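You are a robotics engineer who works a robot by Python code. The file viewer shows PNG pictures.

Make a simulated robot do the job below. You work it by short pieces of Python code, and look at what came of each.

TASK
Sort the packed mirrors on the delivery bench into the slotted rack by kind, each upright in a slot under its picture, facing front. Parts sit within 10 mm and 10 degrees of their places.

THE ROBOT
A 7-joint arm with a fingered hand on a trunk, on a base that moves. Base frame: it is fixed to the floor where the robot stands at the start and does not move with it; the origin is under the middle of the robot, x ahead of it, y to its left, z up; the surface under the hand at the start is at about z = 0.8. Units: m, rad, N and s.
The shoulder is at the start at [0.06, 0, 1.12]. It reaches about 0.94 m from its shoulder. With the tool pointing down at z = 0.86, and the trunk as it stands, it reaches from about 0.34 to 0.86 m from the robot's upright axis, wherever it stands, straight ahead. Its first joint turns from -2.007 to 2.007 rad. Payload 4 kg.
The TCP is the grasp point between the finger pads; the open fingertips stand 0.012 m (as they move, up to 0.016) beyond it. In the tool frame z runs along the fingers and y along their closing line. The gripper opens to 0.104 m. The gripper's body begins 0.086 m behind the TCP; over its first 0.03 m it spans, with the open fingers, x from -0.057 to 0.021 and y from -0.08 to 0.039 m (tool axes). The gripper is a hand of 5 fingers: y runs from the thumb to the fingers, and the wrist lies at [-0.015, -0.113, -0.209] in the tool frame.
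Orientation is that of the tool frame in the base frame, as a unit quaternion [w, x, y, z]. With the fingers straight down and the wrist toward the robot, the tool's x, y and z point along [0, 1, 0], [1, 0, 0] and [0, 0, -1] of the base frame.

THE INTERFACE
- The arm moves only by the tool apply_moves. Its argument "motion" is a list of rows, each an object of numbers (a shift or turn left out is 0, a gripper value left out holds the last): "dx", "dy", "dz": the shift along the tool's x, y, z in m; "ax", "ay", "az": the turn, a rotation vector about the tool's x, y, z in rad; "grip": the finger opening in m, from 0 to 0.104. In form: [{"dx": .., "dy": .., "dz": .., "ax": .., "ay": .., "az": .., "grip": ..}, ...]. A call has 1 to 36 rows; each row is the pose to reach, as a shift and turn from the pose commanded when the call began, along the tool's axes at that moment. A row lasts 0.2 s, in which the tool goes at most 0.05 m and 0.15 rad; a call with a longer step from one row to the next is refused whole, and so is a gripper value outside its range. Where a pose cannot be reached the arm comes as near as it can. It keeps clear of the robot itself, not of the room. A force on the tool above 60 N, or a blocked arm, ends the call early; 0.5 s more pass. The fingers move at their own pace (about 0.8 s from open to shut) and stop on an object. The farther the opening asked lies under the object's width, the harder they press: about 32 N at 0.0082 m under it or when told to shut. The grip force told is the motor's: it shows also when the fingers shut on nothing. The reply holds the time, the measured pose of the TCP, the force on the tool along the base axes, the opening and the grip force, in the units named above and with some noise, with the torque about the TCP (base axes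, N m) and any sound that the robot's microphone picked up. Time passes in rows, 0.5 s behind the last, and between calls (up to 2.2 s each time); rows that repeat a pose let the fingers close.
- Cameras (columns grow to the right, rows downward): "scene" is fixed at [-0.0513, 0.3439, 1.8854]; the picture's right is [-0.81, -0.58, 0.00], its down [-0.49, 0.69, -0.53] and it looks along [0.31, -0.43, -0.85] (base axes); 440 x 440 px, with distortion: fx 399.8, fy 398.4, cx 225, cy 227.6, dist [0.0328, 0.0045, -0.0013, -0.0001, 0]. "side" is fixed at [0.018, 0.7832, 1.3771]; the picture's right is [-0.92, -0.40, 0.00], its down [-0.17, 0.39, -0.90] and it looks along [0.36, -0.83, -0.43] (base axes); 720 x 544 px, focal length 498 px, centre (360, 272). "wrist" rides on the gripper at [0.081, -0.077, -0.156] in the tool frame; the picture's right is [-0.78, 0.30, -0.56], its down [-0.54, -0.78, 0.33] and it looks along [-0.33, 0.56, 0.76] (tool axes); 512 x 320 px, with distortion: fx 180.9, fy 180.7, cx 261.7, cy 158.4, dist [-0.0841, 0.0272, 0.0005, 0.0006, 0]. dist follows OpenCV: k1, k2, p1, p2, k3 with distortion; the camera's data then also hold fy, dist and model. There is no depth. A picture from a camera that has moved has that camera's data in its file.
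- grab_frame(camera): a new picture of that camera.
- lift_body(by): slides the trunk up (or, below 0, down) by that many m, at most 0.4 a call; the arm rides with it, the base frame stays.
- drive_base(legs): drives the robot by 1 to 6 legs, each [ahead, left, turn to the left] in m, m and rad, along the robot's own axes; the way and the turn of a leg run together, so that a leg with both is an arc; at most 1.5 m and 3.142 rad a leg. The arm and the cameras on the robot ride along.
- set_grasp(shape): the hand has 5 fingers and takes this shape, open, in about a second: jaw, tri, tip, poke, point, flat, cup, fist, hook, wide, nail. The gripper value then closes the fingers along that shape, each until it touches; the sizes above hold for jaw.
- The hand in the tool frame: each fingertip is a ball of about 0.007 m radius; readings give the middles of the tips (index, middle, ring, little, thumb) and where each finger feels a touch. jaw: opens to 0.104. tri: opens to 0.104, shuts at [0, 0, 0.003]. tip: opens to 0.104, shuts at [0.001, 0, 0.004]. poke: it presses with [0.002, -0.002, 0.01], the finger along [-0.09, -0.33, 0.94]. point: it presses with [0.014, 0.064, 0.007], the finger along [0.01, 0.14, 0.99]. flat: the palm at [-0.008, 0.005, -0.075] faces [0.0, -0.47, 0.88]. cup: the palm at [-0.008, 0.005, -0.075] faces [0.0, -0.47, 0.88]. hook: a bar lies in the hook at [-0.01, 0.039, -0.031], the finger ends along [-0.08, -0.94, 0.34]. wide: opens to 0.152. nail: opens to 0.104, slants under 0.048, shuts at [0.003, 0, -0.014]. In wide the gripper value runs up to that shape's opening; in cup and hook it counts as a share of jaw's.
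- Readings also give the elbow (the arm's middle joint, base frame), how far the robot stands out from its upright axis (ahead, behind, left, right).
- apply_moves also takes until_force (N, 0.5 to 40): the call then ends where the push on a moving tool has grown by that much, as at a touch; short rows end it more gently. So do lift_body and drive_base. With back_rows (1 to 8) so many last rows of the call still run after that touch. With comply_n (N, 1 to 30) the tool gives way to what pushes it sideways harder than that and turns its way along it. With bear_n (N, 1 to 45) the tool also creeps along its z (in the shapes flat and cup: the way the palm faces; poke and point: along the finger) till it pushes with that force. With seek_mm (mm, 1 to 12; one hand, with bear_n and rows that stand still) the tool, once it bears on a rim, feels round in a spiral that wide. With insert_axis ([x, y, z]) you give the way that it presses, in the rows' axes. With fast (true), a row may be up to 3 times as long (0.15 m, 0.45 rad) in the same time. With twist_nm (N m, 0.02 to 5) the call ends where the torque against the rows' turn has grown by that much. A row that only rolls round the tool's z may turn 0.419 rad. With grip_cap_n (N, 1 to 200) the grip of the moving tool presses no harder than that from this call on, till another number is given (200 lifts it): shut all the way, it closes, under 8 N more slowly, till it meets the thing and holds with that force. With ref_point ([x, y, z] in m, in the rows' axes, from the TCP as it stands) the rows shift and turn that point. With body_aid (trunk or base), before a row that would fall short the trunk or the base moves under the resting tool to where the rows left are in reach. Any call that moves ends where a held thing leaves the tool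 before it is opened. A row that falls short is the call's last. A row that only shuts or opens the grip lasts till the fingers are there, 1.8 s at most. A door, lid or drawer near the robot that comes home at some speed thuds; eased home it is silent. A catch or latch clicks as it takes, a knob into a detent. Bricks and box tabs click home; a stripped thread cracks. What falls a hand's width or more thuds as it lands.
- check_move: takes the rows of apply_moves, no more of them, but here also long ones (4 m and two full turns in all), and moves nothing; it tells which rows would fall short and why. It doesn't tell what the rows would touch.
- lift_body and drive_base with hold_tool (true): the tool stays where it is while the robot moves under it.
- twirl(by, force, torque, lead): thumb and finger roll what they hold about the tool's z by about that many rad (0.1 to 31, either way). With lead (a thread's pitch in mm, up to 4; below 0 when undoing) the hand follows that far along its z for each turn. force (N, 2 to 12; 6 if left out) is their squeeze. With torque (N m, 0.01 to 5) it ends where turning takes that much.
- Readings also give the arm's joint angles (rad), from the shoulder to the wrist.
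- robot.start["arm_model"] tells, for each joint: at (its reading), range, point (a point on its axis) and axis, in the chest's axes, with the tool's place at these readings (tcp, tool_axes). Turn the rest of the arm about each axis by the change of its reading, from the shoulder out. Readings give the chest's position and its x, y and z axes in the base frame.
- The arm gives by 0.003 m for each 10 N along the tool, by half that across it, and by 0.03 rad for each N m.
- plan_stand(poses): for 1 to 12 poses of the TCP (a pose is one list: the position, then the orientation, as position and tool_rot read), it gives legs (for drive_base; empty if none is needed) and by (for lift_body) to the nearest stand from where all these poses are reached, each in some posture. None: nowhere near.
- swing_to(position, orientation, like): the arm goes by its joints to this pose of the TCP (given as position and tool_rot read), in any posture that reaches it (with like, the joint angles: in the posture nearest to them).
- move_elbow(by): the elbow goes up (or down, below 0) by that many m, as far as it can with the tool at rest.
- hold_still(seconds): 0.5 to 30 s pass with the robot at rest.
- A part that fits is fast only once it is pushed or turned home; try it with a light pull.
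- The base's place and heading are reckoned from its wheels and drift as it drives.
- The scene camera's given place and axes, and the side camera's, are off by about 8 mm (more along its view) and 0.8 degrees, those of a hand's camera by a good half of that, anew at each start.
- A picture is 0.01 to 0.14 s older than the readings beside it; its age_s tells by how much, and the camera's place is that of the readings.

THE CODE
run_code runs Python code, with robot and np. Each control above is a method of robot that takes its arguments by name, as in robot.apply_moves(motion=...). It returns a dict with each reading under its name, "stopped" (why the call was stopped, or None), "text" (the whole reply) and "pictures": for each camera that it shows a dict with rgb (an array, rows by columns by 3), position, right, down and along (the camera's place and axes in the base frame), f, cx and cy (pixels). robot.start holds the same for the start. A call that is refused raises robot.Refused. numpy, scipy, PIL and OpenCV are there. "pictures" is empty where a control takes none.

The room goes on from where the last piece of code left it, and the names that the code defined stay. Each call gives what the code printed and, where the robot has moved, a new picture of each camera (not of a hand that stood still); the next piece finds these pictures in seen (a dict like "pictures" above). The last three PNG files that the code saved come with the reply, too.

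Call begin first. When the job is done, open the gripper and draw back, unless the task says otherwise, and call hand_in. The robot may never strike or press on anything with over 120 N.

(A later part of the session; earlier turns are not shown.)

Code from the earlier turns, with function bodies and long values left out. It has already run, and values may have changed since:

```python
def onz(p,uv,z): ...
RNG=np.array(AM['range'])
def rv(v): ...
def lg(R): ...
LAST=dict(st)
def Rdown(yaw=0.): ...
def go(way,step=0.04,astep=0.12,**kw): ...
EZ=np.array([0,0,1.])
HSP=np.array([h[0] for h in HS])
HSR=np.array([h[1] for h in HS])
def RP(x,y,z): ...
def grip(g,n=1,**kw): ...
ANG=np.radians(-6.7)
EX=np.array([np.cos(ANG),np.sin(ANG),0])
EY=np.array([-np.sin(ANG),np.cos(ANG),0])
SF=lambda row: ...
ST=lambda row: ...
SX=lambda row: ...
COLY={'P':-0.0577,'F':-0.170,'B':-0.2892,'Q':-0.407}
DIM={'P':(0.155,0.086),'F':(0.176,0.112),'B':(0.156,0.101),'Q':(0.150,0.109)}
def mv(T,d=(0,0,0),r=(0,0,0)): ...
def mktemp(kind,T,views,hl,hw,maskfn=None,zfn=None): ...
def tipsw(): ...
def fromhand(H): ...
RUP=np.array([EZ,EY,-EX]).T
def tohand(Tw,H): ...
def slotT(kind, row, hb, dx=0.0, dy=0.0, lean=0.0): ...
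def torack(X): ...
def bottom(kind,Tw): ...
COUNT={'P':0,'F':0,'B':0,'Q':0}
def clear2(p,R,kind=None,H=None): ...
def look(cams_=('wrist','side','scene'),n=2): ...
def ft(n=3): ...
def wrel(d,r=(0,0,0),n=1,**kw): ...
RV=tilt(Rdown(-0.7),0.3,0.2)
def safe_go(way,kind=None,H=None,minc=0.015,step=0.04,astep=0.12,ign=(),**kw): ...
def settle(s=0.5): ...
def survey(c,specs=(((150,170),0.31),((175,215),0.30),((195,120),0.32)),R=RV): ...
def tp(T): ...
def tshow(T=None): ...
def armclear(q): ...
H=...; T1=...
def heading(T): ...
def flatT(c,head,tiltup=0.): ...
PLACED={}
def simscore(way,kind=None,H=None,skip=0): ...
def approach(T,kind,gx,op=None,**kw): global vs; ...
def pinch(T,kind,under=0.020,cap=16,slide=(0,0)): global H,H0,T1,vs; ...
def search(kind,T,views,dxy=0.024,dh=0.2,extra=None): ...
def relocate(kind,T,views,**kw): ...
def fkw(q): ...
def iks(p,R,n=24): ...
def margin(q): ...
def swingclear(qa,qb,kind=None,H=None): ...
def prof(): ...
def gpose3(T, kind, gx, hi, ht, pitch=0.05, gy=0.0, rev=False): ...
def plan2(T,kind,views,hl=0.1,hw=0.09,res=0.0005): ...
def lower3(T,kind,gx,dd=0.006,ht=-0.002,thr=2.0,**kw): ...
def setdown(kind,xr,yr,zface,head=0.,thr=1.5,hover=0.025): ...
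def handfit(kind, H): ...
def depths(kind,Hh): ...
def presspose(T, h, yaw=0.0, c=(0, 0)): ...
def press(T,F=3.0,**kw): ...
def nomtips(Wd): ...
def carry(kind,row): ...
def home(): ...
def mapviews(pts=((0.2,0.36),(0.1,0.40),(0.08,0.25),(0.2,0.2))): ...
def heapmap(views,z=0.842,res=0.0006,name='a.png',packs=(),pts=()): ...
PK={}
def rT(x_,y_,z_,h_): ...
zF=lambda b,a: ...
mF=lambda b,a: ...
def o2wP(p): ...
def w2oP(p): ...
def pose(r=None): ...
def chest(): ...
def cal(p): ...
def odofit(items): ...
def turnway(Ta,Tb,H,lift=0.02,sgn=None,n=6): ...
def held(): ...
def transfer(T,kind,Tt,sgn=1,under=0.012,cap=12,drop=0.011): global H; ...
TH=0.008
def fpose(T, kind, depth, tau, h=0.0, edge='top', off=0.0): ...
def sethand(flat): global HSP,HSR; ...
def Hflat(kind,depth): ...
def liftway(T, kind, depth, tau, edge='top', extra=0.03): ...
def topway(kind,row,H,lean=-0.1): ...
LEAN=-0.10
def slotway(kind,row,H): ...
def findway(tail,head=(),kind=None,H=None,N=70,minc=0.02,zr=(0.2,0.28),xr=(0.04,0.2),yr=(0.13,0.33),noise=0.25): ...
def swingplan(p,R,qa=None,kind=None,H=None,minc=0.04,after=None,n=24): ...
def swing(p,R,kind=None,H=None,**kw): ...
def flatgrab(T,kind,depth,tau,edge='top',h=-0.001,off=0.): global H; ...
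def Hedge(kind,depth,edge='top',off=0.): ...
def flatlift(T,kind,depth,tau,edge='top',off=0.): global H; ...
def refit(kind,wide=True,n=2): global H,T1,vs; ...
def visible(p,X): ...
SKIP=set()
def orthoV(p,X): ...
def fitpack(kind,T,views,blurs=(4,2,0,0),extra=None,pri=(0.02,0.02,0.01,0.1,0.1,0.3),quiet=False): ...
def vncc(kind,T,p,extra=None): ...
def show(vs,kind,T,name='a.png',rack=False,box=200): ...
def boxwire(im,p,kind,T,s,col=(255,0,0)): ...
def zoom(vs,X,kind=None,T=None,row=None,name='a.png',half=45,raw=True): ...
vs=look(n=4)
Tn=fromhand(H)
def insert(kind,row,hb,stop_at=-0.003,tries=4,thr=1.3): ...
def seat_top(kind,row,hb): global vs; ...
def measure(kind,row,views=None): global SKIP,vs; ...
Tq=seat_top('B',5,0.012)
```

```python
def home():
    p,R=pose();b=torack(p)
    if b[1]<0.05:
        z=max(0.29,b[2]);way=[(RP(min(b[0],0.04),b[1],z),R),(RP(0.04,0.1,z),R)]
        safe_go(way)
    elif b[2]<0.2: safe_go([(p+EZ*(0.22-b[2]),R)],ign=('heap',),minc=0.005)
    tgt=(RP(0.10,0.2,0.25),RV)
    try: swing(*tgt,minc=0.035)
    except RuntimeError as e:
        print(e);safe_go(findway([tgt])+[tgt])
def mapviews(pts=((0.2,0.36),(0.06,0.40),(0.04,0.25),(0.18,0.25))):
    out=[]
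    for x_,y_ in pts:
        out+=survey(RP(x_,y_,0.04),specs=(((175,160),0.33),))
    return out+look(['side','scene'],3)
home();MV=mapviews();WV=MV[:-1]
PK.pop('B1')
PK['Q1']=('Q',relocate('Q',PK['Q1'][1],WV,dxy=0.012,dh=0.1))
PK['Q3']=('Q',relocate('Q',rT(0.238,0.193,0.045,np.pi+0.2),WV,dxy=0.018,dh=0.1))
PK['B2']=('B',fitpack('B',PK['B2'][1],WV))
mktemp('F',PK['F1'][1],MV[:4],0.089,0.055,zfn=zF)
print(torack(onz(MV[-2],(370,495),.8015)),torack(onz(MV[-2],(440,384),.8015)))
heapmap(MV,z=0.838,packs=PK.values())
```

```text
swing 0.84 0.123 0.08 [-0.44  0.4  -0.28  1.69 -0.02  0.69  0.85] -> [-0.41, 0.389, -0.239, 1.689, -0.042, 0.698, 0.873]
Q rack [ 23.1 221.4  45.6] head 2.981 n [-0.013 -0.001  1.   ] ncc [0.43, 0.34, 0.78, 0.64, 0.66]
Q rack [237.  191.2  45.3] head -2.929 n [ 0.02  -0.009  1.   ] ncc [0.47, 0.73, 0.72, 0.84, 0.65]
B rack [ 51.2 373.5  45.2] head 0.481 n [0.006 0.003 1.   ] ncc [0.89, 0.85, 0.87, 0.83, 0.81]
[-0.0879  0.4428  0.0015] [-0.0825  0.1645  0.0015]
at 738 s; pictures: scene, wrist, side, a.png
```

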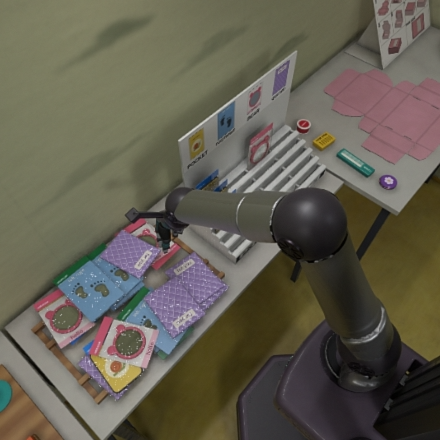

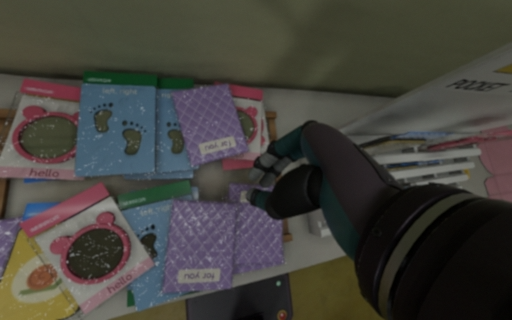

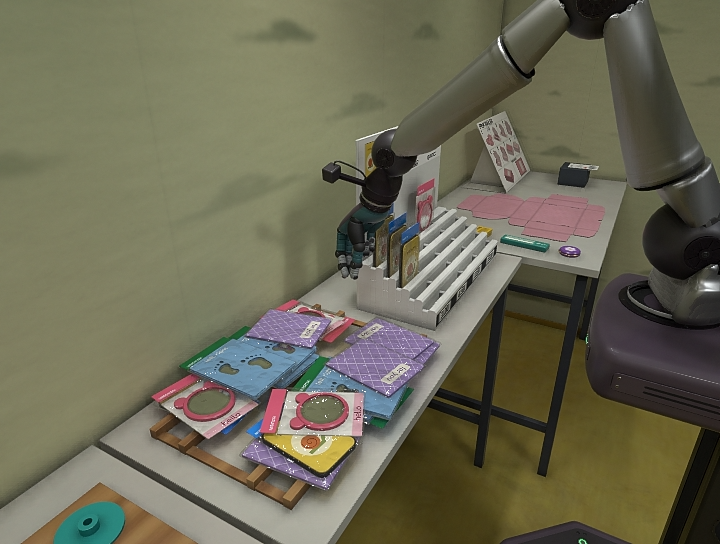

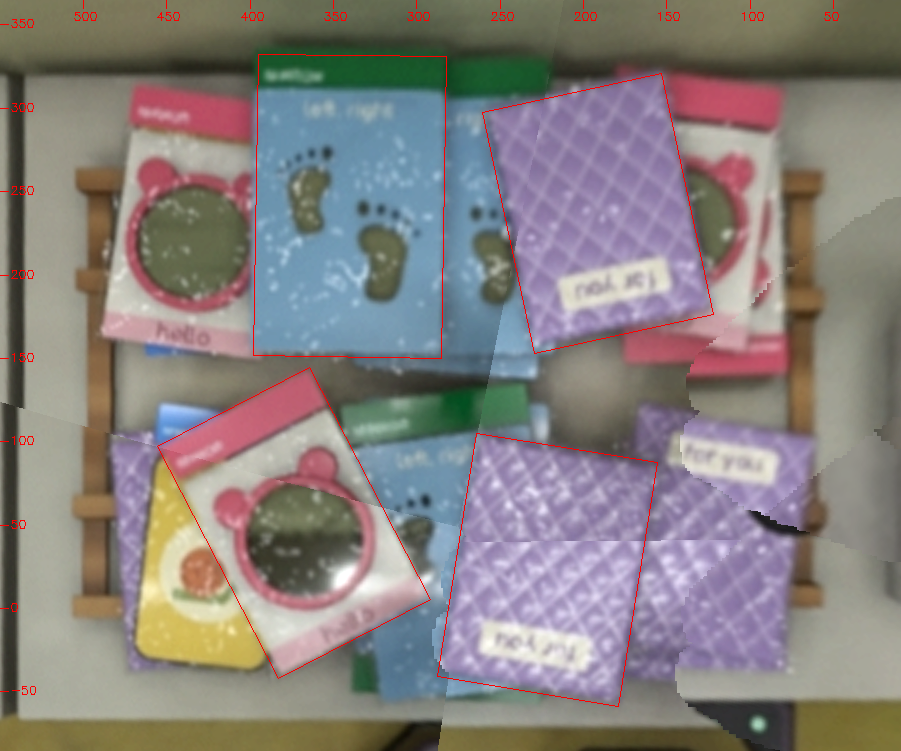

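```python
import inspect
from PIL import Image
for c in ['scene','side','wrist']:
    p=robot.grab_frame(camera=c)['pictures'][c]
    Image.fromarray(p['rgb']).save(f'{c}.png')
print(COUNT)
```

```text
save (im, name, box=None, s=1)
KD (p)
Rc (p)
ray (p, uv)
proj (p, X)
onz (p, uv, z)
tri (obs)
a2 (u, v)
b2 (u, v)
c2 (u, v)
c3 (u, v)
quad (pts, z, cam, f)
rv (v)
lg (R)
fk (q, full=False)
q2R (q)
R2q (R)
ik (p, R, q, it=60, mid=0.0)
upd (r)
pose (r=None)
brief (r=None)
rows_to (way, step=0.04, astep=0.12, start=None)
chk (way)
Rdown (yaw=0.0)
go (way, step=0.04, astep=0.12, **kw)
snap (cam='wrist', keep=True)
boxd (X, lo, hi)
clear (p, R)
pclear (way)
tilt (R, ax, ay)
cal (p)
sheet (ims, name, cols=2, s=1.0)
br (im, g=1.5)
visit (ws, minc=0.04)
ortho (p, O, U, V, nu, nv, res, mask=None)
fproj (p, X)
avg (cam, n=4)
least_squares (fun, x0, jac='2-point', bounds=(-inf, inf), method='trf', ftol=1e-08, xtol=1e-08, gtol=1e-08, x_scale=None, loss='linear', f_scale=1.0, diff_step=None, tr_solver=None, tr_options=None, jac_sparsity=None, max_nfev=None, verbose=0, args=(), kwargs=None, callback=None, workers=None)
feat (im)
patch (p, X, h, res=0.001)
subpk (r)
match (pref, p, X, h=14, s=20)
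f (b, a)
corr (p, d)
cams (x)
BA (tracks, x0, sig=(0.0007, 0.0012))
Rplace (pitch=0.0, yaw=0.0)
Rpick (head)
bestik (p, R, b, h, zc=1.12, n=8)
chest ()
to_chest (p, R)
armclear (q)
simpath (way, q=None, start=None)
RP (x, y, z)
viewpose (cpos, target, px=(150, 160), Rnear=None)
approx_derivative (fun, x0, method='3-point', rel_step=None, abs_step=None, f0=None, bounds=(-inf, inf), sparsity=None, as_linear_operator=False, args=(), kwargs=None, full_output=False, workers=None)
group_columns (A, order=0)
diags (diagonals, offsets=0, shape=None, format=None, dtype=None)
moveframe (p, d)
rematch (base, x, s, thr=0.86, minn=4)
bpt (i, j)
edg (im)
orthoX (p, X)
topview (p, y0, y1, res=0.0005, dz=0)
grip (g, n=1, **kw)
frame (c, head, rx=0, ry=0)
grid (T, hl, hw, res)
feat2 (im)
hp (f, m, s=8)
consist (T, hl, hw, views)
minimize (fun, x0, args=(), method=None, jac=None, hess=None, hessp=None, bounds=None, constraints=(), tol=None, callback=None, options=None)
fitplane (c, head, hl, hw, views)
merged (T, hl, hw, views, res=0.0005)
ruled (im, hl, hw, res=0.0005)
o2w (i, j, z)
SX (row)
SF (row)
ST (row)
drawl (im, p, A, B, s, col=(255, 0, 0), n=12)
big (p, s, g=None)
rackwire (im, p, s)
mv (T, d=(0, 0, 0), r=(0, 0, 0))
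tgrid (kind)
mktemp (kind, T, views, hl, hw, maskfn=None, zfn=None)
gain (p)
vres (kind, T, p, m, blur)
vncc (kind, T, p, extra=None)
fitpack (kind, T, views, blurs=(4, 2, 0, 0), extra=None, pri=(0.02, 0.02, 0.01, 0.1, 0.1, 0.3), quiet=False)
gpose (T, gx, h, gy=0.0, roll=0.0, pitch=0.0)
look (cams_=('wrist', 'side', 'scene'), n=2)
campose (v)
packwire (im, p, kind, T, s, col=(255, 0, 0))
tipsw ()
tipwire (im, p, s)
show (vs, kind, T, name='a.png', rack=False, box=200)
rel (d=(0, 0, 0), r=(0, 0, 0), n=1, g=None, **kw)
tinfo (T=None)
inhand (Tw)
fromhand (H)
tohand (Tw, H)
slotT (kind, row, hb, dx=0.0, dy=0.0, lean=0.0)
torack (X)
bottom (kind, Tw)
obstacles ()
clear2 (p, R, kind=None, H=None)
pclear2 (way, kind=None, H=None, start=None)
capsules ()
addmask (p)
wmove (d, step=0.002, **kw)
ft (n=3)
wrel (d, r=(0, 0, 0), n=1, **kw)
sink (n, step=0.002, thr=1.2)
aim (target, px, dist, R=array([[ 0.6542,  0.7499, -0.0984],
       [ 0.7306, -0.5928,  0.3388],
       [ 0.1957, -0.2935, -0.9357]]))
safe_go (way, kind=None, H=None, minc=0.015, step=0.04, astep=0.12, ign=(), **kw)
settle (s=0.5)
survey (c, specs=(((150, 170), 0.31), ((175, 215), 0.3), ((195, 120), 0.32)), R=array([[ 0.6542,  0.7499, -0.0984],
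       [ 0.7306, -0.5928,  0.3388],
       [ 0.1957, -0.2935, -0.9357]]))
consist2 (T, hl, hw, views, mfn)
depth (T, views, mfn, hl=0.09, hw=0.06)
zB (b, a)
tp (T)
tshow (T=None)
descend (T, gx, roll, pitch, depth=0.005, thr=2.0)
nomtips (Wd)
ppose (T, kind, gx, h, rev=False, pitch=-0.5, gy=0.0, roll=0.0)
lower (T, kind, gx, h=-0.002, thr=2.0, **kw)
plan (T, kind, views, gx, op, gy=0.0, rev=False, hl=0.1, hw=0.09, res=0.0005)
pinch (T, kind, under=0.02, cap=16, slide=(0, 0))
heading (T)
flatT (c, head, tiltup=0.0)
carryway (kind, row, H)
refit (kind, wide=True, n=2)
tomouth (kind, row, hb=0.04, lean=0.0, dy=0.0)
insert (kind, row, hb, stop_at=-0.003, tries=4, thr=1.3)
release (kind, row, extra=0.004)
home ()
heapmap (views, z=0.842, res=0.0006, name='a.png', packs=(), pts=())
simscore (way, kind=None, H=None, skip=0)
findway (tail, head=(), kind=None, H=None, N=70, minc=0.02, zr=(0.2, 0.28), xr=(0.04, 0.2), yr=(0.13, 0.33), noise=0.25)
approach (T, kind, gx, op=None, **kw)
search (kind, T, views, dxy=0.024, dh=0.2, extra=None)
relocate (kind, T, views, **kw)
fkw (q)
iks (p, R, n=24)
margin (q)
swingclear (qa, qb, kind=None, H=None)
swing (p, R, kind=None, H=None, **kw)
prof ()
gpose3 (T, kind, gx, hi, ht, pitch=0.05, gy=0.0, rev=False)
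plan2 (T, kind, views, hl=0.1, hw=0.09, res=0.0005)
lower3 (T, kind, gx, dd=0.006, ht=-0.002, thr=2.0, **kw)
setdown (kind, xr, yr, zface, head=0.0, thr=1.5, hover=0.025)
handfit (kind, H)
depths (kind, Hh)
presspose (T, h, yaw=0.0, c=(0, 0))
press (T, F=3.0, **kw)
_nom (Wd)
carry (kind, row)
mapviews (pts=((0.2, 0.36), (0.06, 0.4), (0.04, 0.25), (0.18, 0.25)))
rT (x_, y_, z_, h_)
zF (b, a)
mF (b, a)
o2wP (p)
w2oP (p)
odofit (items)
turnway (Ta, Tb, H, lift=0.02, sgn=None, n=6)
held ()
transfer (T, kind, Tt, sgn=1, under=0.012, cap=12, drop=0.011)
fpose (T, kind, depth, tau, h=0.0, edge='top', off=0.0)
sethand (flat)
Hflat (kind, depth)
liftway (T, kind, depth, tau, edge='top', extra=0.03)
topway (kind, row, H, lean=-0.1)
slotway (kind, row, H)
swingplan (p, R, qa=None, kind=None, H=None, minc=0.04, after=None, n=24)
Hedge (kind, depth, edge='top', off=0.0)
flatlift (T, kind, depth, tau, edge='top', off=0.0)
visible (p, X)
_orthoX (p, X)
orthoV (p, X)
boxwire (im, p, kind, T, s, col=(255, 0, 0))
zoom (vs, X, kind=None, T=None, row=None, name='a.png', half=45, raw=True)
seat_top (kind, row, hb)
measure (kind, row, views=None)
{'P': 3, 'F': 0, 'B': 1, 'Q': 0}
at 738 s; pictures: scene.png, side.png, wrist.png
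```

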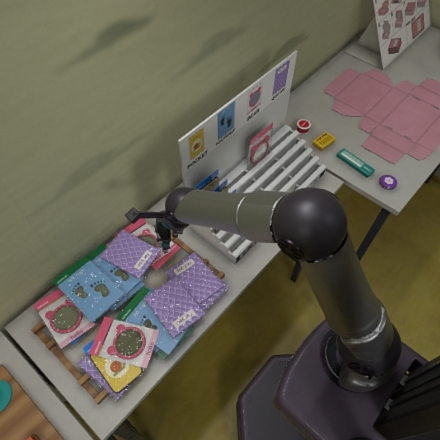

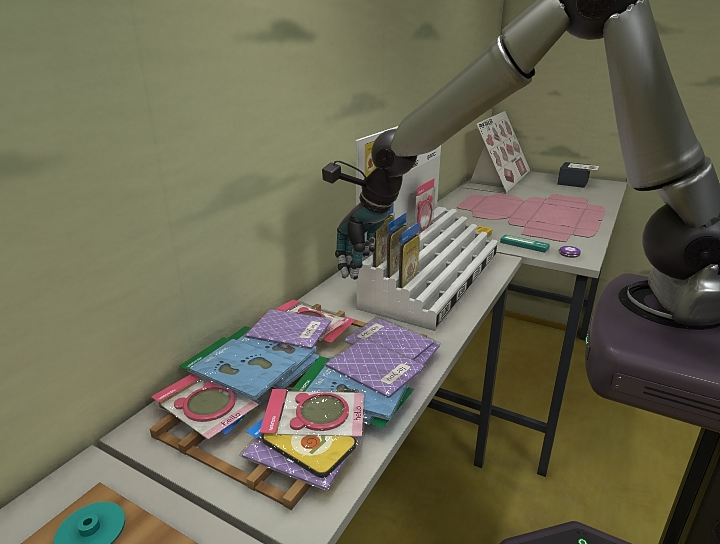

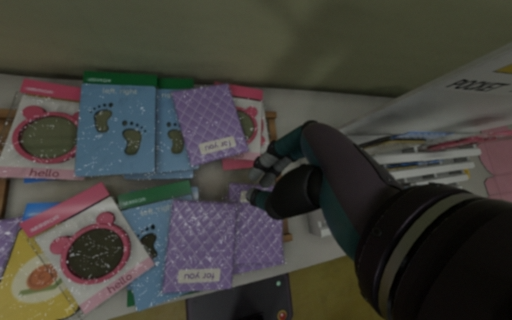

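```python
heapmap(MV,z=0.842,packs=list(PK.values()))
print({k:(torack(v[1][0]).round(3),round(heading(v[1])-ANG,3)) for k,v in PK.items()}, TH, LEAN)
settle();print(LAST['text'])
```

```text
{'B2': (array([0.051, 0.374, 0.045]), np.float64(0.481)), 'F1': (array([0.241, 0.34 , 0.046]), np.float64(-0.014)), 'Q1': (array([0.023, 0.221, 0.046]), np.float64(2.981)), 'Q3': (array([0.237, 0.191, 0.045]), np.float64(-2.929))} 0.008 -0.1
t: 738.8
position: [0.3755, 0.0126, 0.9769]
tool_rot: [-0.177, 0.89, 0.419, 0.026]
contact_force: [-0.2, -0.4, -0.6]
mean force: [-0.08, 0.28, 0.52]
ft_torque: [-0.02, 0.01, -0.03]
width: 0.007
grip_force: 0.0
shape: tri
fingertips: [[0.0081, 0.0094, 0.0035], [-0.0087, 0.0109, 0.0049], [-0.0253, -0.007, -0.0553], [-0.0375, -0.0072, -0.0623], [-0.0002, -0.011, 0.0027]]
joint angles: [-0.304, 0.524, -0.257, 1.745, 0.096, 0.503, 0.67]
elbow: [0.0319, 0.0371, 1.4222]
trunk travel left (down, up): [-0.7, 0.29]
robot x, y, heading: [-0.2012, 0.0063, -0.113]
stands out: [0.628, 0.276, 0.276, 0.276]
chest position: [-0.2006, 0.0086, 1.1204]
chest axes: [[0.9936, -0.1126, -0.0015], [0.1126, 0.9936, -0.0009], [0.0016, 0.0007, 1.0]]
at 739 s; pictures: scene, wrist, side, a.png
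```

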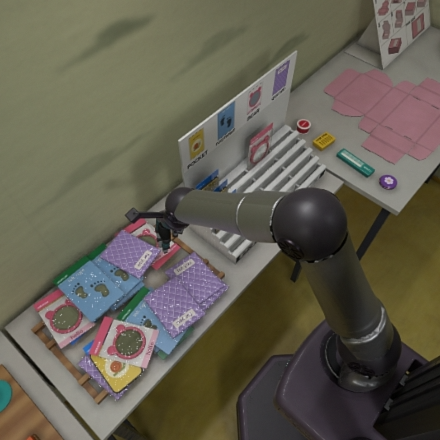

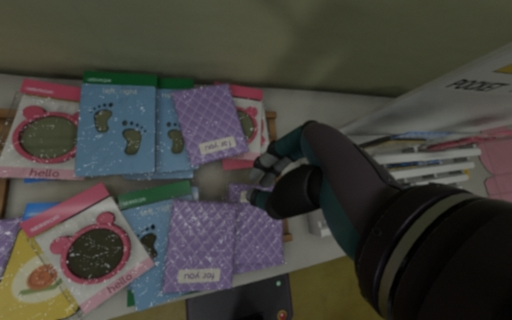

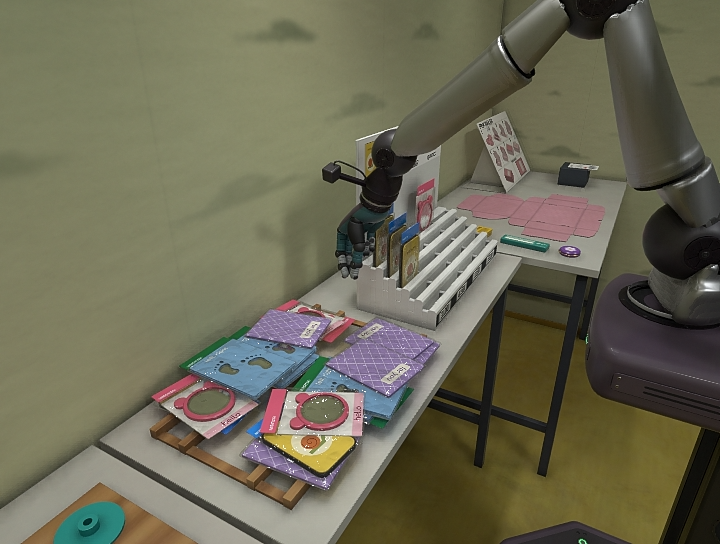

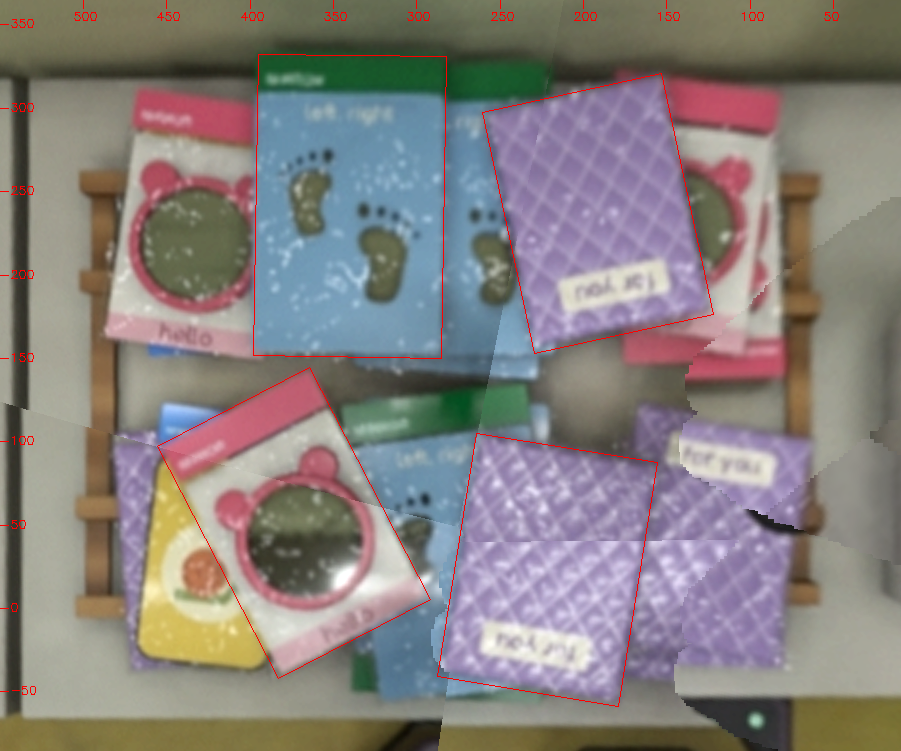

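```python
print(RNG, torack(np.array(chest()[0])).round(3))
print(np.c_[HSP,HSR].round(3))
def hpose(x_,y_,z_,hd,tau):
    # hand pointing along rack heading hd, pinch point at x,y,z
    T_=rT(x_,y_,z_,hd+np.pi);T_=mv(T_,(-DIM['B'][0]/2+0.017,0,0));return fpose(T_,'B',0.017,tau)
for pos in [(0.10,0.40),(0.11,0.28),(0.03,0.2),(0.11,0.12)]:
    print(pos)
    for tau in (0.4,0.8,1.1):
        s=''
        for hd in range(-180,180,30):
            p,R=hpose(*pos,0.04,np.radians(hd),tau);qs=iks(p,R,10)
            m=max([margin(q) for q in qs if armclear(q)>0.02],default=-1);c=clear2(p,R);c.pop('heap')
            s+=' %4d:%5.2f/%3d'%(hd,m,min(c.values())*1000)
        print(tau,s)
```

```text
[[-1.9548  1.9548]
 [-0.3142  2.7053]
 [-2.5656  2.5656]
 [ 0.0349  2.6529]
 [-2.8623  2.8623]
 [-2.0071  2.0071]
 [-3.002   3.002 ]] [-0.459  0.085  0.32 ]
[[ 0.     0.012  0.004  0.012]
 [-0.009  0.029 -0.006  0.008]
 [-0.009  0.041 -0.03   0.009]
 [ 0.    -0.012  0.004  0.009]
 [ 0.     0.03  -0.07   0.017]
 [-0.035  0.025 -0.055  0.024]
 [ 0.    -0.035 -0.06   0.016]
 [-0.015 -0.02  -0.11   0.05 ]
 [-0.015 -0.07  -0.155  0.05 ]
 [-0.015 -0.113 -0.209  0.055]
 [ 0.083 -0.084 -0.172  0.021]]
(0.1, 0.4)
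0.4  -180:-1.00/ 40 -150:-1.00/ 53 -120:-1.00/103  -90:-1.00/177  -60: 0.81/225  -30: 1.10/234    0: 1.06/234   30: 0.91/234   60: 0.96/219   90: 1.19/144  120: 0.98/ 90  150: 0.52/ 68
0.8  -180: 0.77/125 -150: 0.64/127 -120: 0.64/146  -90: 0.77/178  -60: 0.96/213  -30: 1.14/231    0: 1.05/230   30: 0.64/231   60: 0.97/186   90: 1.13/144  120: 1.11/123  150: 0.95/131
1.1  -180: 1.15/164 -150: 1.11/161 -120: 1.07/168  -90: 1.03/178  -60: 1.00/177  -30: 0.94/181    0: 0.71/188   30: 0.36/189   60: 0.72/157   90: 0.90/144  120: 1.10/152  150: 1.17/176
(0.11, 0.28)
0.4  -180: 0.21/ 30 -150:-1.00/ 43 -120: 0.33/ 93  -90: 0.72/167  -60: 1.12/215  -30: 1.06/224    0: 0.82/210   30: 0.75/139   60: 0.86/117   90: 1.13/ 86  120: 0.95/ 80  150: 0.56/ 58
0.8  -180: 0.92/115 -150: 0.89/117 -120: 0.93/136  -90: 1.03/167  -60: 1.18/203  -30: 1.19/221    0: 0.90/191   30: 0.79/168   60: 1.06/168   90: 1.16/133  120: 1.17/113  150: 1.00/121
1.1  -180: 1.27/154 -150: 1.30/151 -120: 1.28/158  -90: 1.21/167  -60: 1.12/167  -30: 0.90/171    0: 0.67/178   30: 0.51/179   60: 0.89/147   90: 1.14/133  120: 1.24/142  150: 1.24/166
(0.03, 0.2)
0.4  -180: 0.63/110 -150: 0.60/123 -120: 0.73/173  -90: 1.01/188  -60: 0.94/188  -30: 0.66/190    0: 0.47/181   30: 0.43/120   60: 0.57/ 51   90: 0.83/ 34  120: 1.11/ 20  150: 0.80/ 62
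0.8  -180: 1.14/139 -150: 1.15/173 -120: 1.13/185  -90: 1.04/184  -60: 0.91/185  -30: 0.78/188    0: 0.69/150   30: 0.66/105   60: 0.70/ 97   90: 0.80/101  120: 0.93/ 96  150: 1.06/109
1.1  -180: 0.87/143 -150: 0.90/157 -120: 0.93/162  -90: 0.95/167  -60: 0.96/175  -30: 0.88/152    0: 0.71/121   30: 0.68/119   60: 0.87/137   90: 0.85/126  120: 0.84/118  150: 0.85/123
(0.11, 0.12)
0.4  -180: 0.35/ 30 -150: 0.41/ 43 -120: 0.67/ 93  -90: 1.03/108  -60: 1.06/108  -30: 0.79/110    0: 0.64/ 89   30: 0.67/ 18   60:-1.00/-21   90:-1.00/-38  120:-1.00/-43  150:-1.00/ -1
0.8  -180: 0.99/ 52 -150: 0.99/ 87 -120: 1.07/105  -90: 1.19/104  -60: 1.11/105  -30: 0.98/ 92    0: 0.86/ 39   30: 0.88/ 11   60: 0.97/ 15   90: 1.10/ 14  120:-1.00/  9  150: 1.03/ 24
1.1  -180: 1.13/ 60 -150: 1.17/ 71 -120: 1.20/ 73  -90: 1.22/ 77  -60: 1.02/ 84  -30: 0.85/ 48    0: 0.52/ 29   30: 0.64/ 37   60: 1.06/ 52   90: 1.10/ 44  120: 1.09/ 38  150: 1.11/ 43
at 739 s; pictures: none, as the robot has not moved
```

```python
TT={}
for w in (0.008,0.016,0.024,0.035,0.05,0.07):
    grip(w);a=[settle()['fingertips'] for i in range(6)];TT[w]=np.mean(a,0);print(w,LAST['width'],(TT[w][[0,1,4]]*1000).round(1).tolist(),(np.std(a,0).mean()*1000).round(2))
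print((TT[0.07]*1000).round(1))
```

```text
0.008 0.0086 [[7.9, 11.1, 3.6], [-8.5, 10.3, 4.4], [0.0, -12.5, 3.3]] 0.0
0.016 0.0161 [[8.2, 15.8, 3.8], [-9.0, 15.0, 4.0], [0.1, -15.8, 3.0]] 0.0
0.024 0.0232 [[8.6, 18.8, 4.6], [-9.1, 19.7, 4.0], [-0.7, -19.3, 2.6]] 0.0
0.035 0.035 [[8.7, 25.4, 3.6], [-9.0, 24.8, 3.7], [-0.1, -25.2, 3.1]] 0.0
0.05 0.049 [[8.2, 31.8, 4.1], [-9.0, 31.3, 4.9], [-0.6, -32.8, 3.2]] 0.0
0.07 0.0673 [[8.3, 42.5, 4.2], [-8.2, 41.9, 4.0], [0.1, -42.9, 3.3]] 0.0
[[  8.3  42.5   4.2]
 [ -8.2  41.9   4. ]
 [-25.3  -7.  -55.3]
 [-37.5  -7.2 -62.3]
 [  0.1 -42.9   3.3]]
at 761 s; pictures: scene, wrist, side
```

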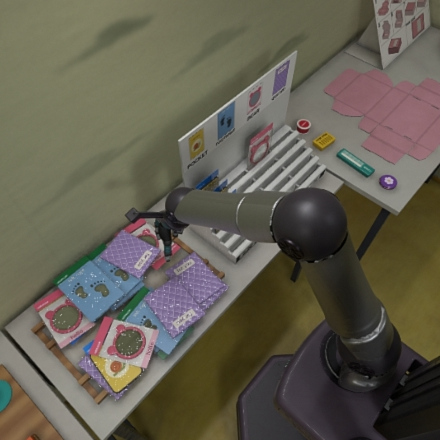

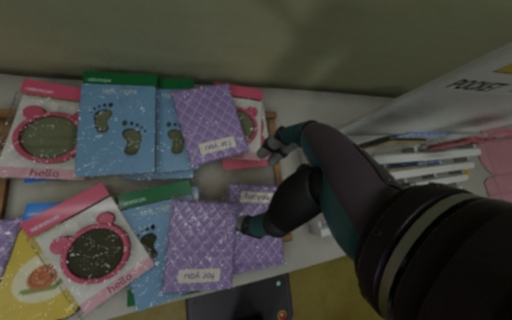

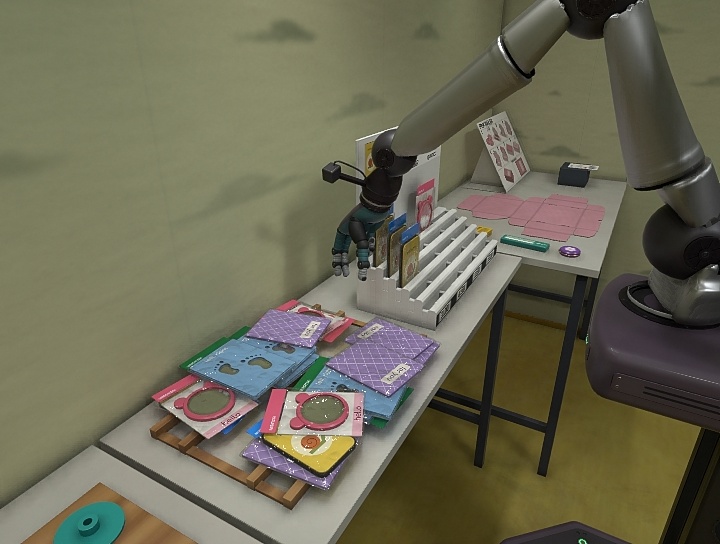

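```python
EA={'top':0,'left':np.pi/2,'bottom':np.pi,'right':-np.pi/2}
def kpose(T,kind,edge,s,zf,w,tau,off=0.,yaw=0.):
    # middle between index and middle tips: s inside the edge, zf over the face
    L,Wd=DIM[kind];E=T[1]@rv([0,0,EA[edge]]);half=L/2 if edge in('top','bottom') else Wd/2
    X=T[0]+E@np.array([half-s,off,zf]);x_,y_,z_=(E@rv([0,0,yaw])).T
    R=np.array([y_,-np.cos(tau)*z_+np.sin(tau)*x_,-np.cos(tau)*x_-np.sin(tau)*z_]).T
    return X-R@np.array([0,w/2+0.0072,0.004]),R
def level(T): return flatT(T[0],heading(T))
def reach(tail,minc=0.015):
    # from free air to tail[0]; joint swing for big turns
    p,R=pose();b=torack(p)
    if b[1]<0.05: home()
    elif b[2]<0.11: safe_go([(p+EZ*(0.12-b[2]),R)],ign=('heap',),minc=0.004)
    p,R=pose()
    if np.linalg.norm(lg(R.T@tail[0][1]))>1.5 or simscore(tail)[0]<0.6:
        up=(tail[0][0]+EZ*max(0,0.2-torack(tail[0][0])[2]),tail[0][1])
        if torack(p)[2]<0.18: safe_go([(p+EZ*(0.2-torack(p)[2]),R)],ign=('heap',),minc=0.004)
        try:
            swing(*up,after=tail,minc=0.03);safe_go(tail[:1],ign=('heap',),minc=minc);return
        except RuntimeError as e: print(e)
    safe_go(findway(tail)+tail[:1],ign=('heap',),minc=minc)
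def upfit(name,views,**kw):
    k,T=PK[name];T=fitpack(k,T,views,pri=(.02,.02,.003,.04,.04,.3),**kw);PK[name]=(k,T);return T
def touches(): return [int(t is not None) for t in (LAST.get('touch') or [None]*5)]
k,T=PK['Q1'];T=level(T)
grip(0.04)
tail=[kpose(T,k,'bottom',-0.012,z,0.04,1.2) for z in (0.07,0.0)]
reach(tail);settle();vs=look();T=upfit('Q1',vs+MV[:-1]);print(LAST['joint angles'])
show(vs,k,T)
```

```text
way score 1.10 [-0.37  0.79 -0.14  1.68 -0.03  0.43  0.46] 69
Q rack [ 23.5 221.   45.5] head 2.979 n [ 0.001 -0.002  1.   ] ncc [0.56, 0.69, 0.76, 0.42, 0.35, 0.77, 0.62, 0.69]
[-0.379, 0.639, -0.155, 1.672, -0.042, 0.581, 0.449]
at 764 s; pictures: scene, wrist, side, a.png
```

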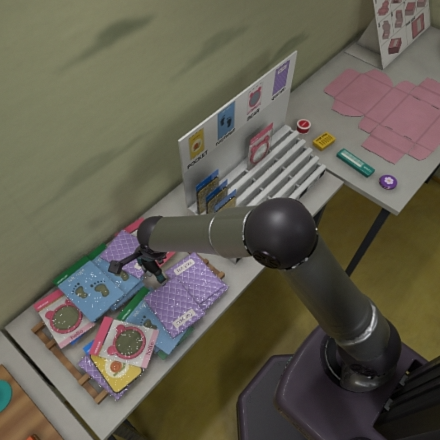

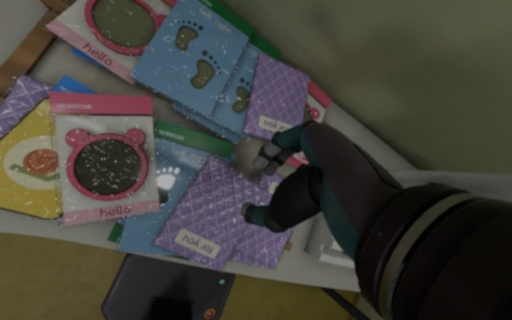

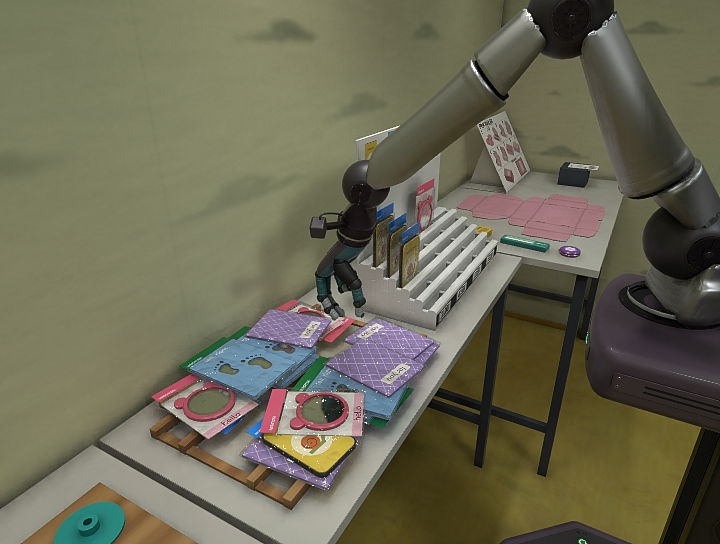

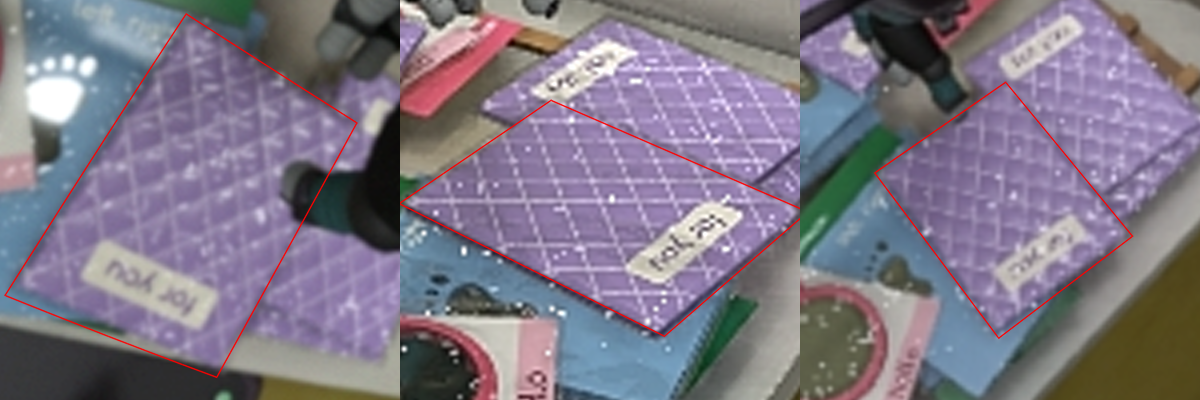

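```python
def pull(name,edge,dist,off=0.,zf=0.001,w=0.04,tau=1.2,s0=-0.012,yaw=0.,dirv=None):
    global vs
    k,T=PK[name];T=level(T);P_=lambda s,z:kpose(T,k,edge,s,z,w,tau,off,yaw)
    safe_go([P_(s0,0.016)],ign=('heap',),minc=0.003,step=0.015,astep=0.06);settle()
    r=go([P_(s0,zf)],step=0.0015,until_force=1.8);settle();print('down',r['stopped'],touches(),(tp(T)[[0,1,4],2]*1000).round(1))
    if r['stopped'] or any(touches()): wrel(EZ*0.002);settle();print(' raised',touches(),(tp(T)[[0,1,4],2]*1000).round(1))
    d=P_(1,0)[0]-P_(0,0)[0] if dirv is None else np.array(dirv)/np.linalg.norm(dirv)
    n_=P_(1,0)[0]-P_(0,0)[0];tot=n_*(-0.007-s0)+d*dist
    r=wrel(tot,n=int(np.ceil(np.linalg.norm(tot)/0.003)),until_force=3);settle();print('pulled',r['stopped'],touches())
    wrel(-n_*0.003);wrel(EZ*0.06,n=4);settle();vs=look()
    PK[name]=(k,relocate(k,(T[0]+d*dist,T[1]),vs,dxy=0.012,dh=0.15));return PK[name][1]
T=pull('Q1','bottom',0.027);show(vs,'Q',T)
```

```text
down None [0, 0, 0, 0, 0] [ 2.6  1.8 22.8]
pulled None [0, 0, 0, 0, 0]
Q rack [ -6.3 225.1  46. ] head 2.994 n [0.004 0.007 1.   ] ncc [0.61, 0.7, 0.73]
at 775 s; pictures: scene, wrist, side, a.png
```

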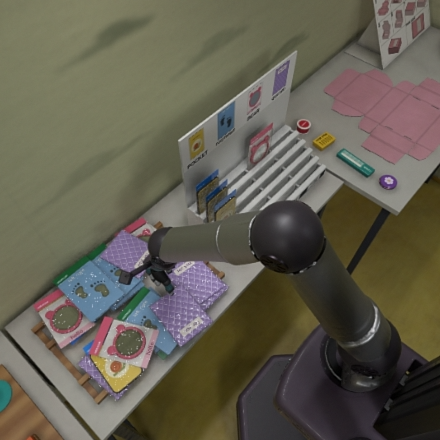

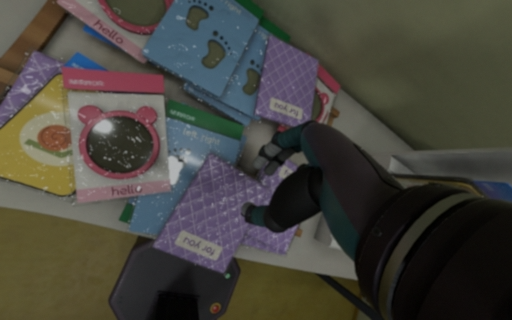

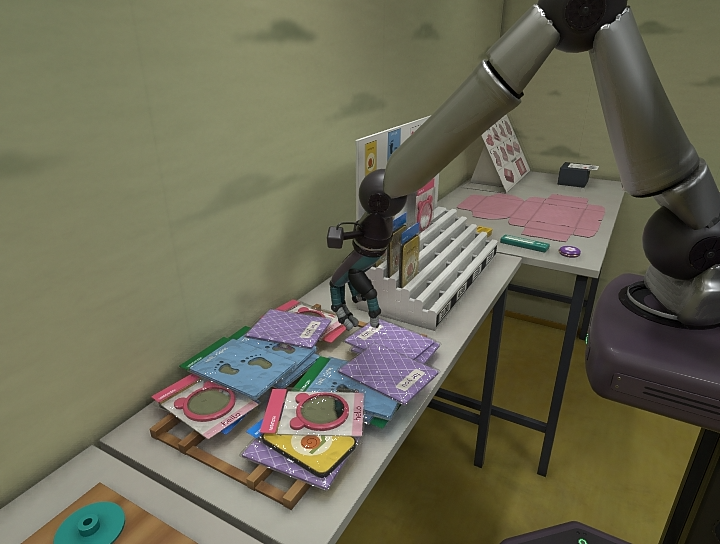

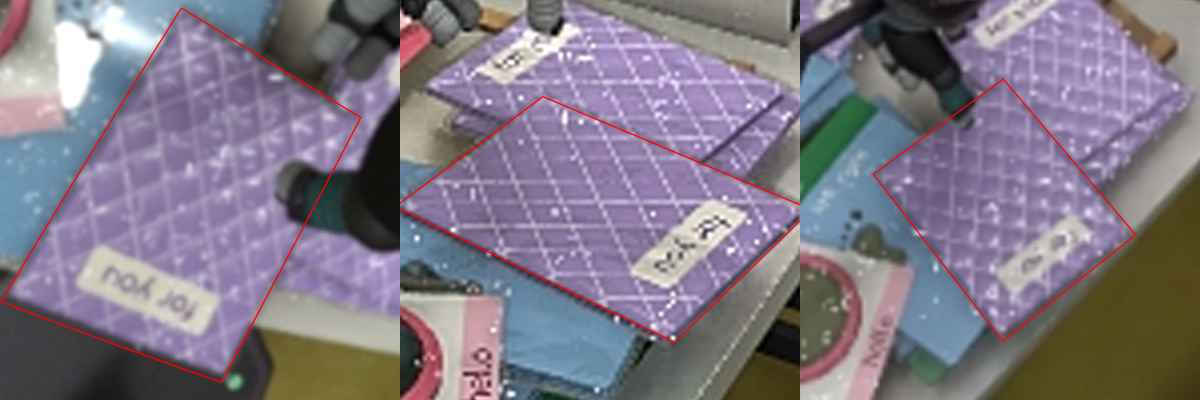

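```python
k,T=PK['Q1'];T=level(T);tau=0.4
grip(0.026)
tail=[fpose(T,k,-0.03,tau,0.08),fpose(T,k,-0.025,tau,0),fpose(T,k,0.017,tau,0)]
reach(tail);settle();v1=look(['wrist'])
safe_go(tail[1:2],ign=('heap',));settle();vs=look();T=upfit('Q1',v1+vs);print(LAST['joint angles'],(tp(T)[[0,1,4]]*1000).round(1).tolist())
show(vs,k,T)
```

```text
swing 0.74 0.104 0.03 [-0.91  0.1   0.03  2.41 -0.95  0.58 -1.26] -> [-0.82, 0.089, 0.124, 2.417, -0.948, 0.586, -1.265]
Q rack [ -5.6 224.3  44.7] head 2.992 n [0.012 0.    1.   ] ncc [0.82, 0.63, 0.69, 0.71]
[-0.958, 0.735, -0.033, 2.381, -2.049, 0.492, -0.021] [[106.7, 4.2, -23.7], [106.5, -12.8, -23.2], [91.2, -3.5, 15.0]]
at 784 s; pictures: scene, wrist, side, a.png
```

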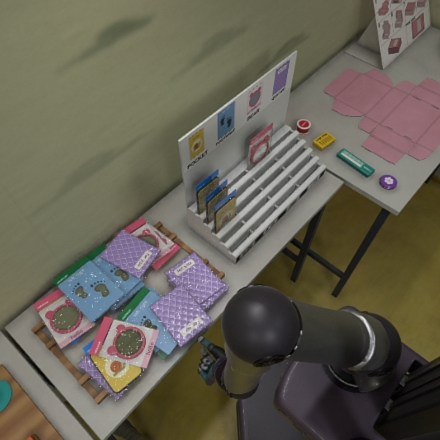

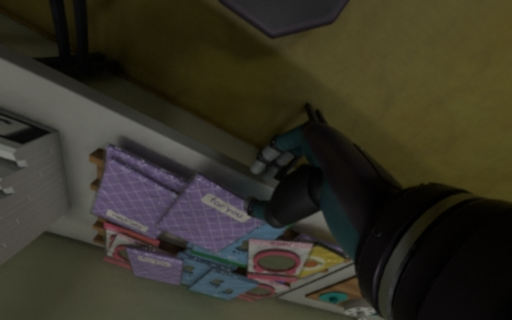

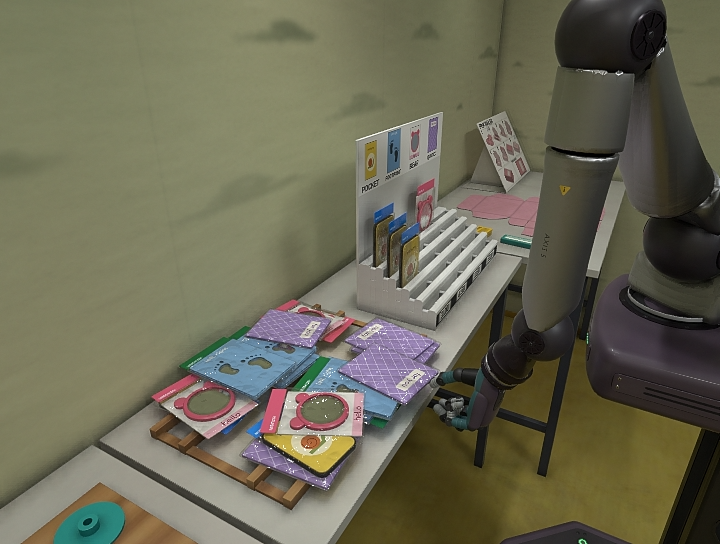

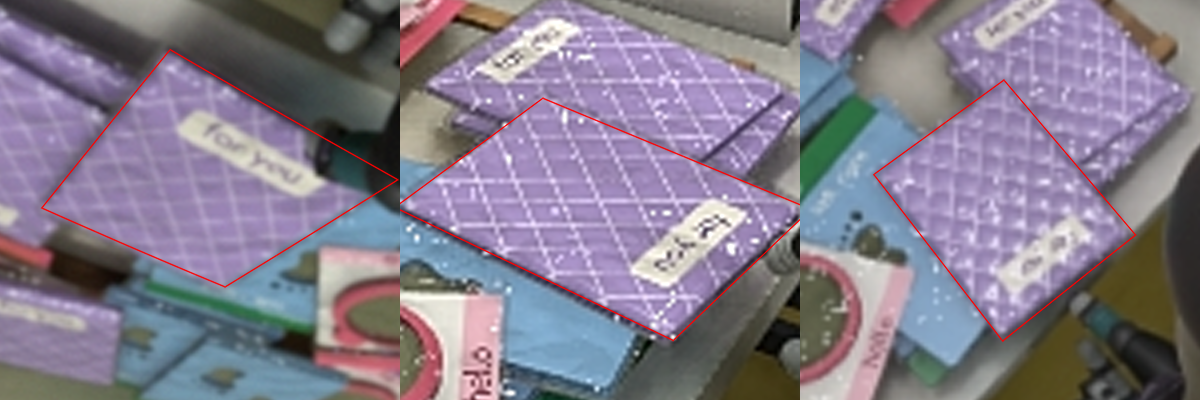

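```python
T=level(T)
if flatgrab(T,k,0.018,tau):
    flatlift(T,k,0.018,tau);show(vs,k,T1)
```

```text
free [[65.7, 7.3, -23.0], [65.5, -9.7, -22.5], [49.7, -0.6, 15.5]]
w0.0261 g0.0 Fz-0.0 i 20.6,3.7 | m 20.1,3.7 | r -6.5,-54.9 | t -21.1,3.3 
w0.0055 g8.2 Fz0.2 i 7.9,5.0 >-4.7,-2.5 | m 7.5,4.3 >-3.2,-2.6 | r -5.4,-65.2 | t -12.3,3.2 >5.6,1.2 
w0.0037 g8.0 Fz-1.1 i 7.0,3.6 >-4.8,-0.1 | m 7.5,3.5 >-5.7,0.6 | r -4.8,-65.0 | t -13.2,3.1 >5.9,0.1 
w0.0028 g24.2 Fz-0.9 i 6.6,4.4 >-4.6,-0.3 | m 6.0,3.1 >-4.8,0.1 | r -4.3,-65.0 | t -11.2,3.1 >4.3,-1.3 
ncc [0.37, 0.62, 0.7] pinch [57.9  3.6 -8.8] rot [-0.044 -0.045  0.062] bot [ 68.  221.2  68.6] [2.526 0.015 1.606] g 24.2
at 799 s; pictures: scene, wrist, side, a.png
```

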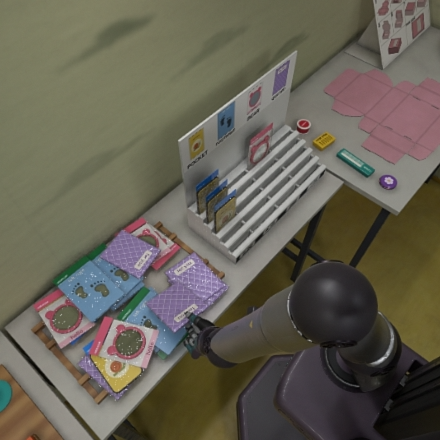

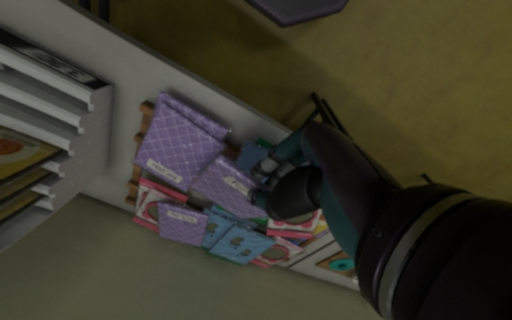

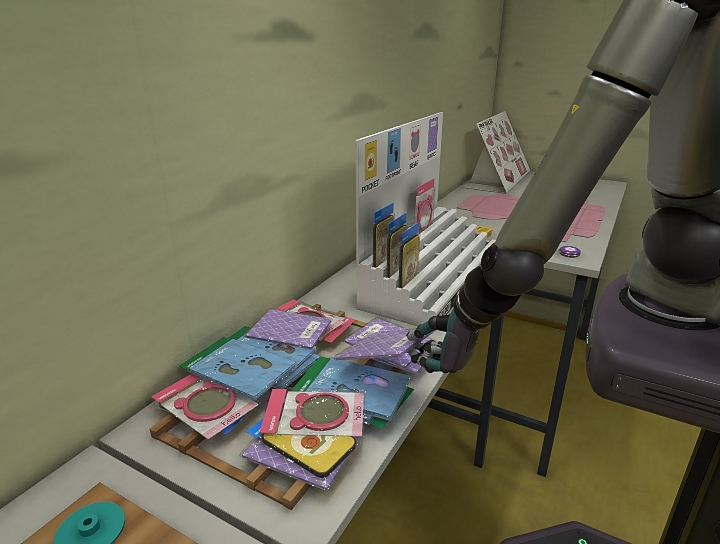

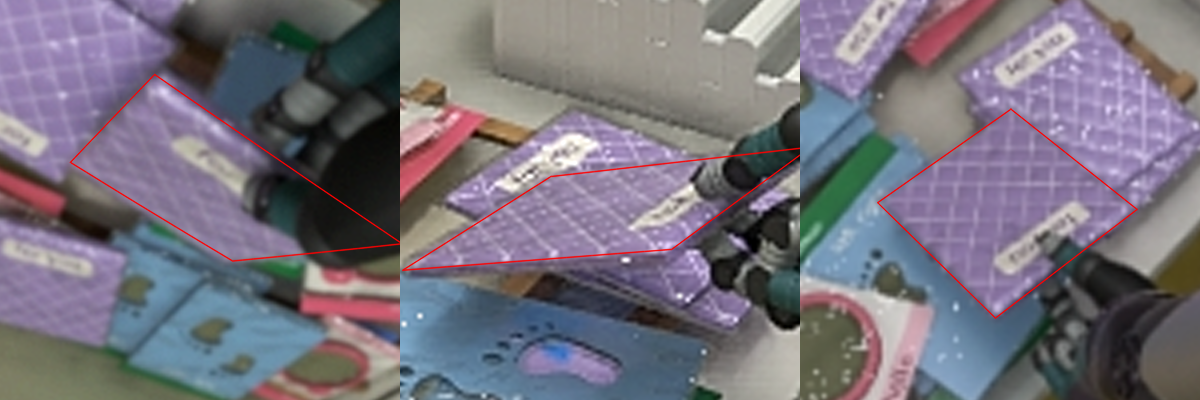

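```python
def raise_turn(k,row,T,edge='top'):
    p,R=pose();Rt=fpose(level(T),k,0.017,1.0)[1];b=torack(p)
    safe_go([(p+EZ*max(0,0.2-b[2]),R@rv(0.4*lg(R.T@Rt))),(RP(0.03,0.22,0.29),Rt)],k,H,ign=('heap',),step=0.02,astep=0.06);settle();tshow();assert held()
    swing(*tohand((RP(0.03,0.14,0.255),RUP),H),k,H,after=slotway(k,row,H));refit(k);assert held()
def tofront(k,row):
    safe_go(slotway(k,row,H)[:2],k,H,minc=0.012);refit(k)
    safe_go(slotway(k,row,H)[2:],k,H,minc=0.008);refit(k)
    zoom(vs,RP(SX(row),COLY[k],ST(row)+0.06),k,T1,row,half=70)
raise_turn(k,5,T);show(vs,k,T1,'b.png');tofront(k,5)
```

```text
w0.0014 g24.2 Fz-0.7 i 5.0,4.1 >-3.4,0.4 | m 7.1,4.1 >-4.0,-1.0 | r -4.3,-65.0 | t -11.0,1.5 >5.4,1.0 
swing 1.01 0.067 0.03 [-0.07  0.05  0.02  1.94  0.05  0.55 -0.  ] -> [-0.161, 0.047, -0.075, 1.937, 0.058, 0.553, -0.003]
ncc [0.28, 0.42, 0.05] pinch [58.9 -2.9 -9.8] rot [-0.054 -0.078  0.039] bot [ 36.1 140.9 179.3] [ 0.023 -0.012  0.033] g 24.5
ncc [0.24, 0.15, 0.21] pinch [ 56.5  -2.4 -10.8] rot [-0.05  -0.054 -0.063] bot [ -22.4 -402.2  151.1] [ 0.103 -0.045 -0.025] g 24.6
{'board': (0.006, 0), 'B5': (0.009, 0), 'rail5': (0.023, 0), 'rail4': (0.041, 0)} [ 0.7617  1.0696 -0.4762  0.5629  1.0364  1.223  -1.0526] 6.747679884022444e-05 0.1465816445871832 0.5279596751183943 every row is in reach
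fingertips at the last pose, as now bent (base frame): [[0.34, -0.537, 1.077], [0.338, -0.557, 1.075], [0.319, -0.574, 1.143], [0.317, -0.586, 1.148], [0.322, -0.545, 1.076]]
Traceback (most recent call last):
  File "code108", line 9, in <module>
    raise_turn(k,5,T);show(vs,k,T1,'b.png');tofront(k,5)
                                            ~~~~~~~^^^^^
  File "code108", line 7, in tofront
    safe_go(slotway(k,row,H)[2:],k,H,minc=0.008);refit(k)
    ~~~~~~~^^^^^^^^^^^^^^^^^^^^^^^^^^^^^^^^^^^^^
  File "code39", line 13, in safe_go
    print(c,q,e,ac,mm,r['text']);raise RuntimeError('path refused')
                                 ^^^^^^^^^^^^^^^^^^^^^^^^^^^^^^^^^^
RuntimeError: path refused
at 812 s; pictures: scene, wrist, side, b.png
```

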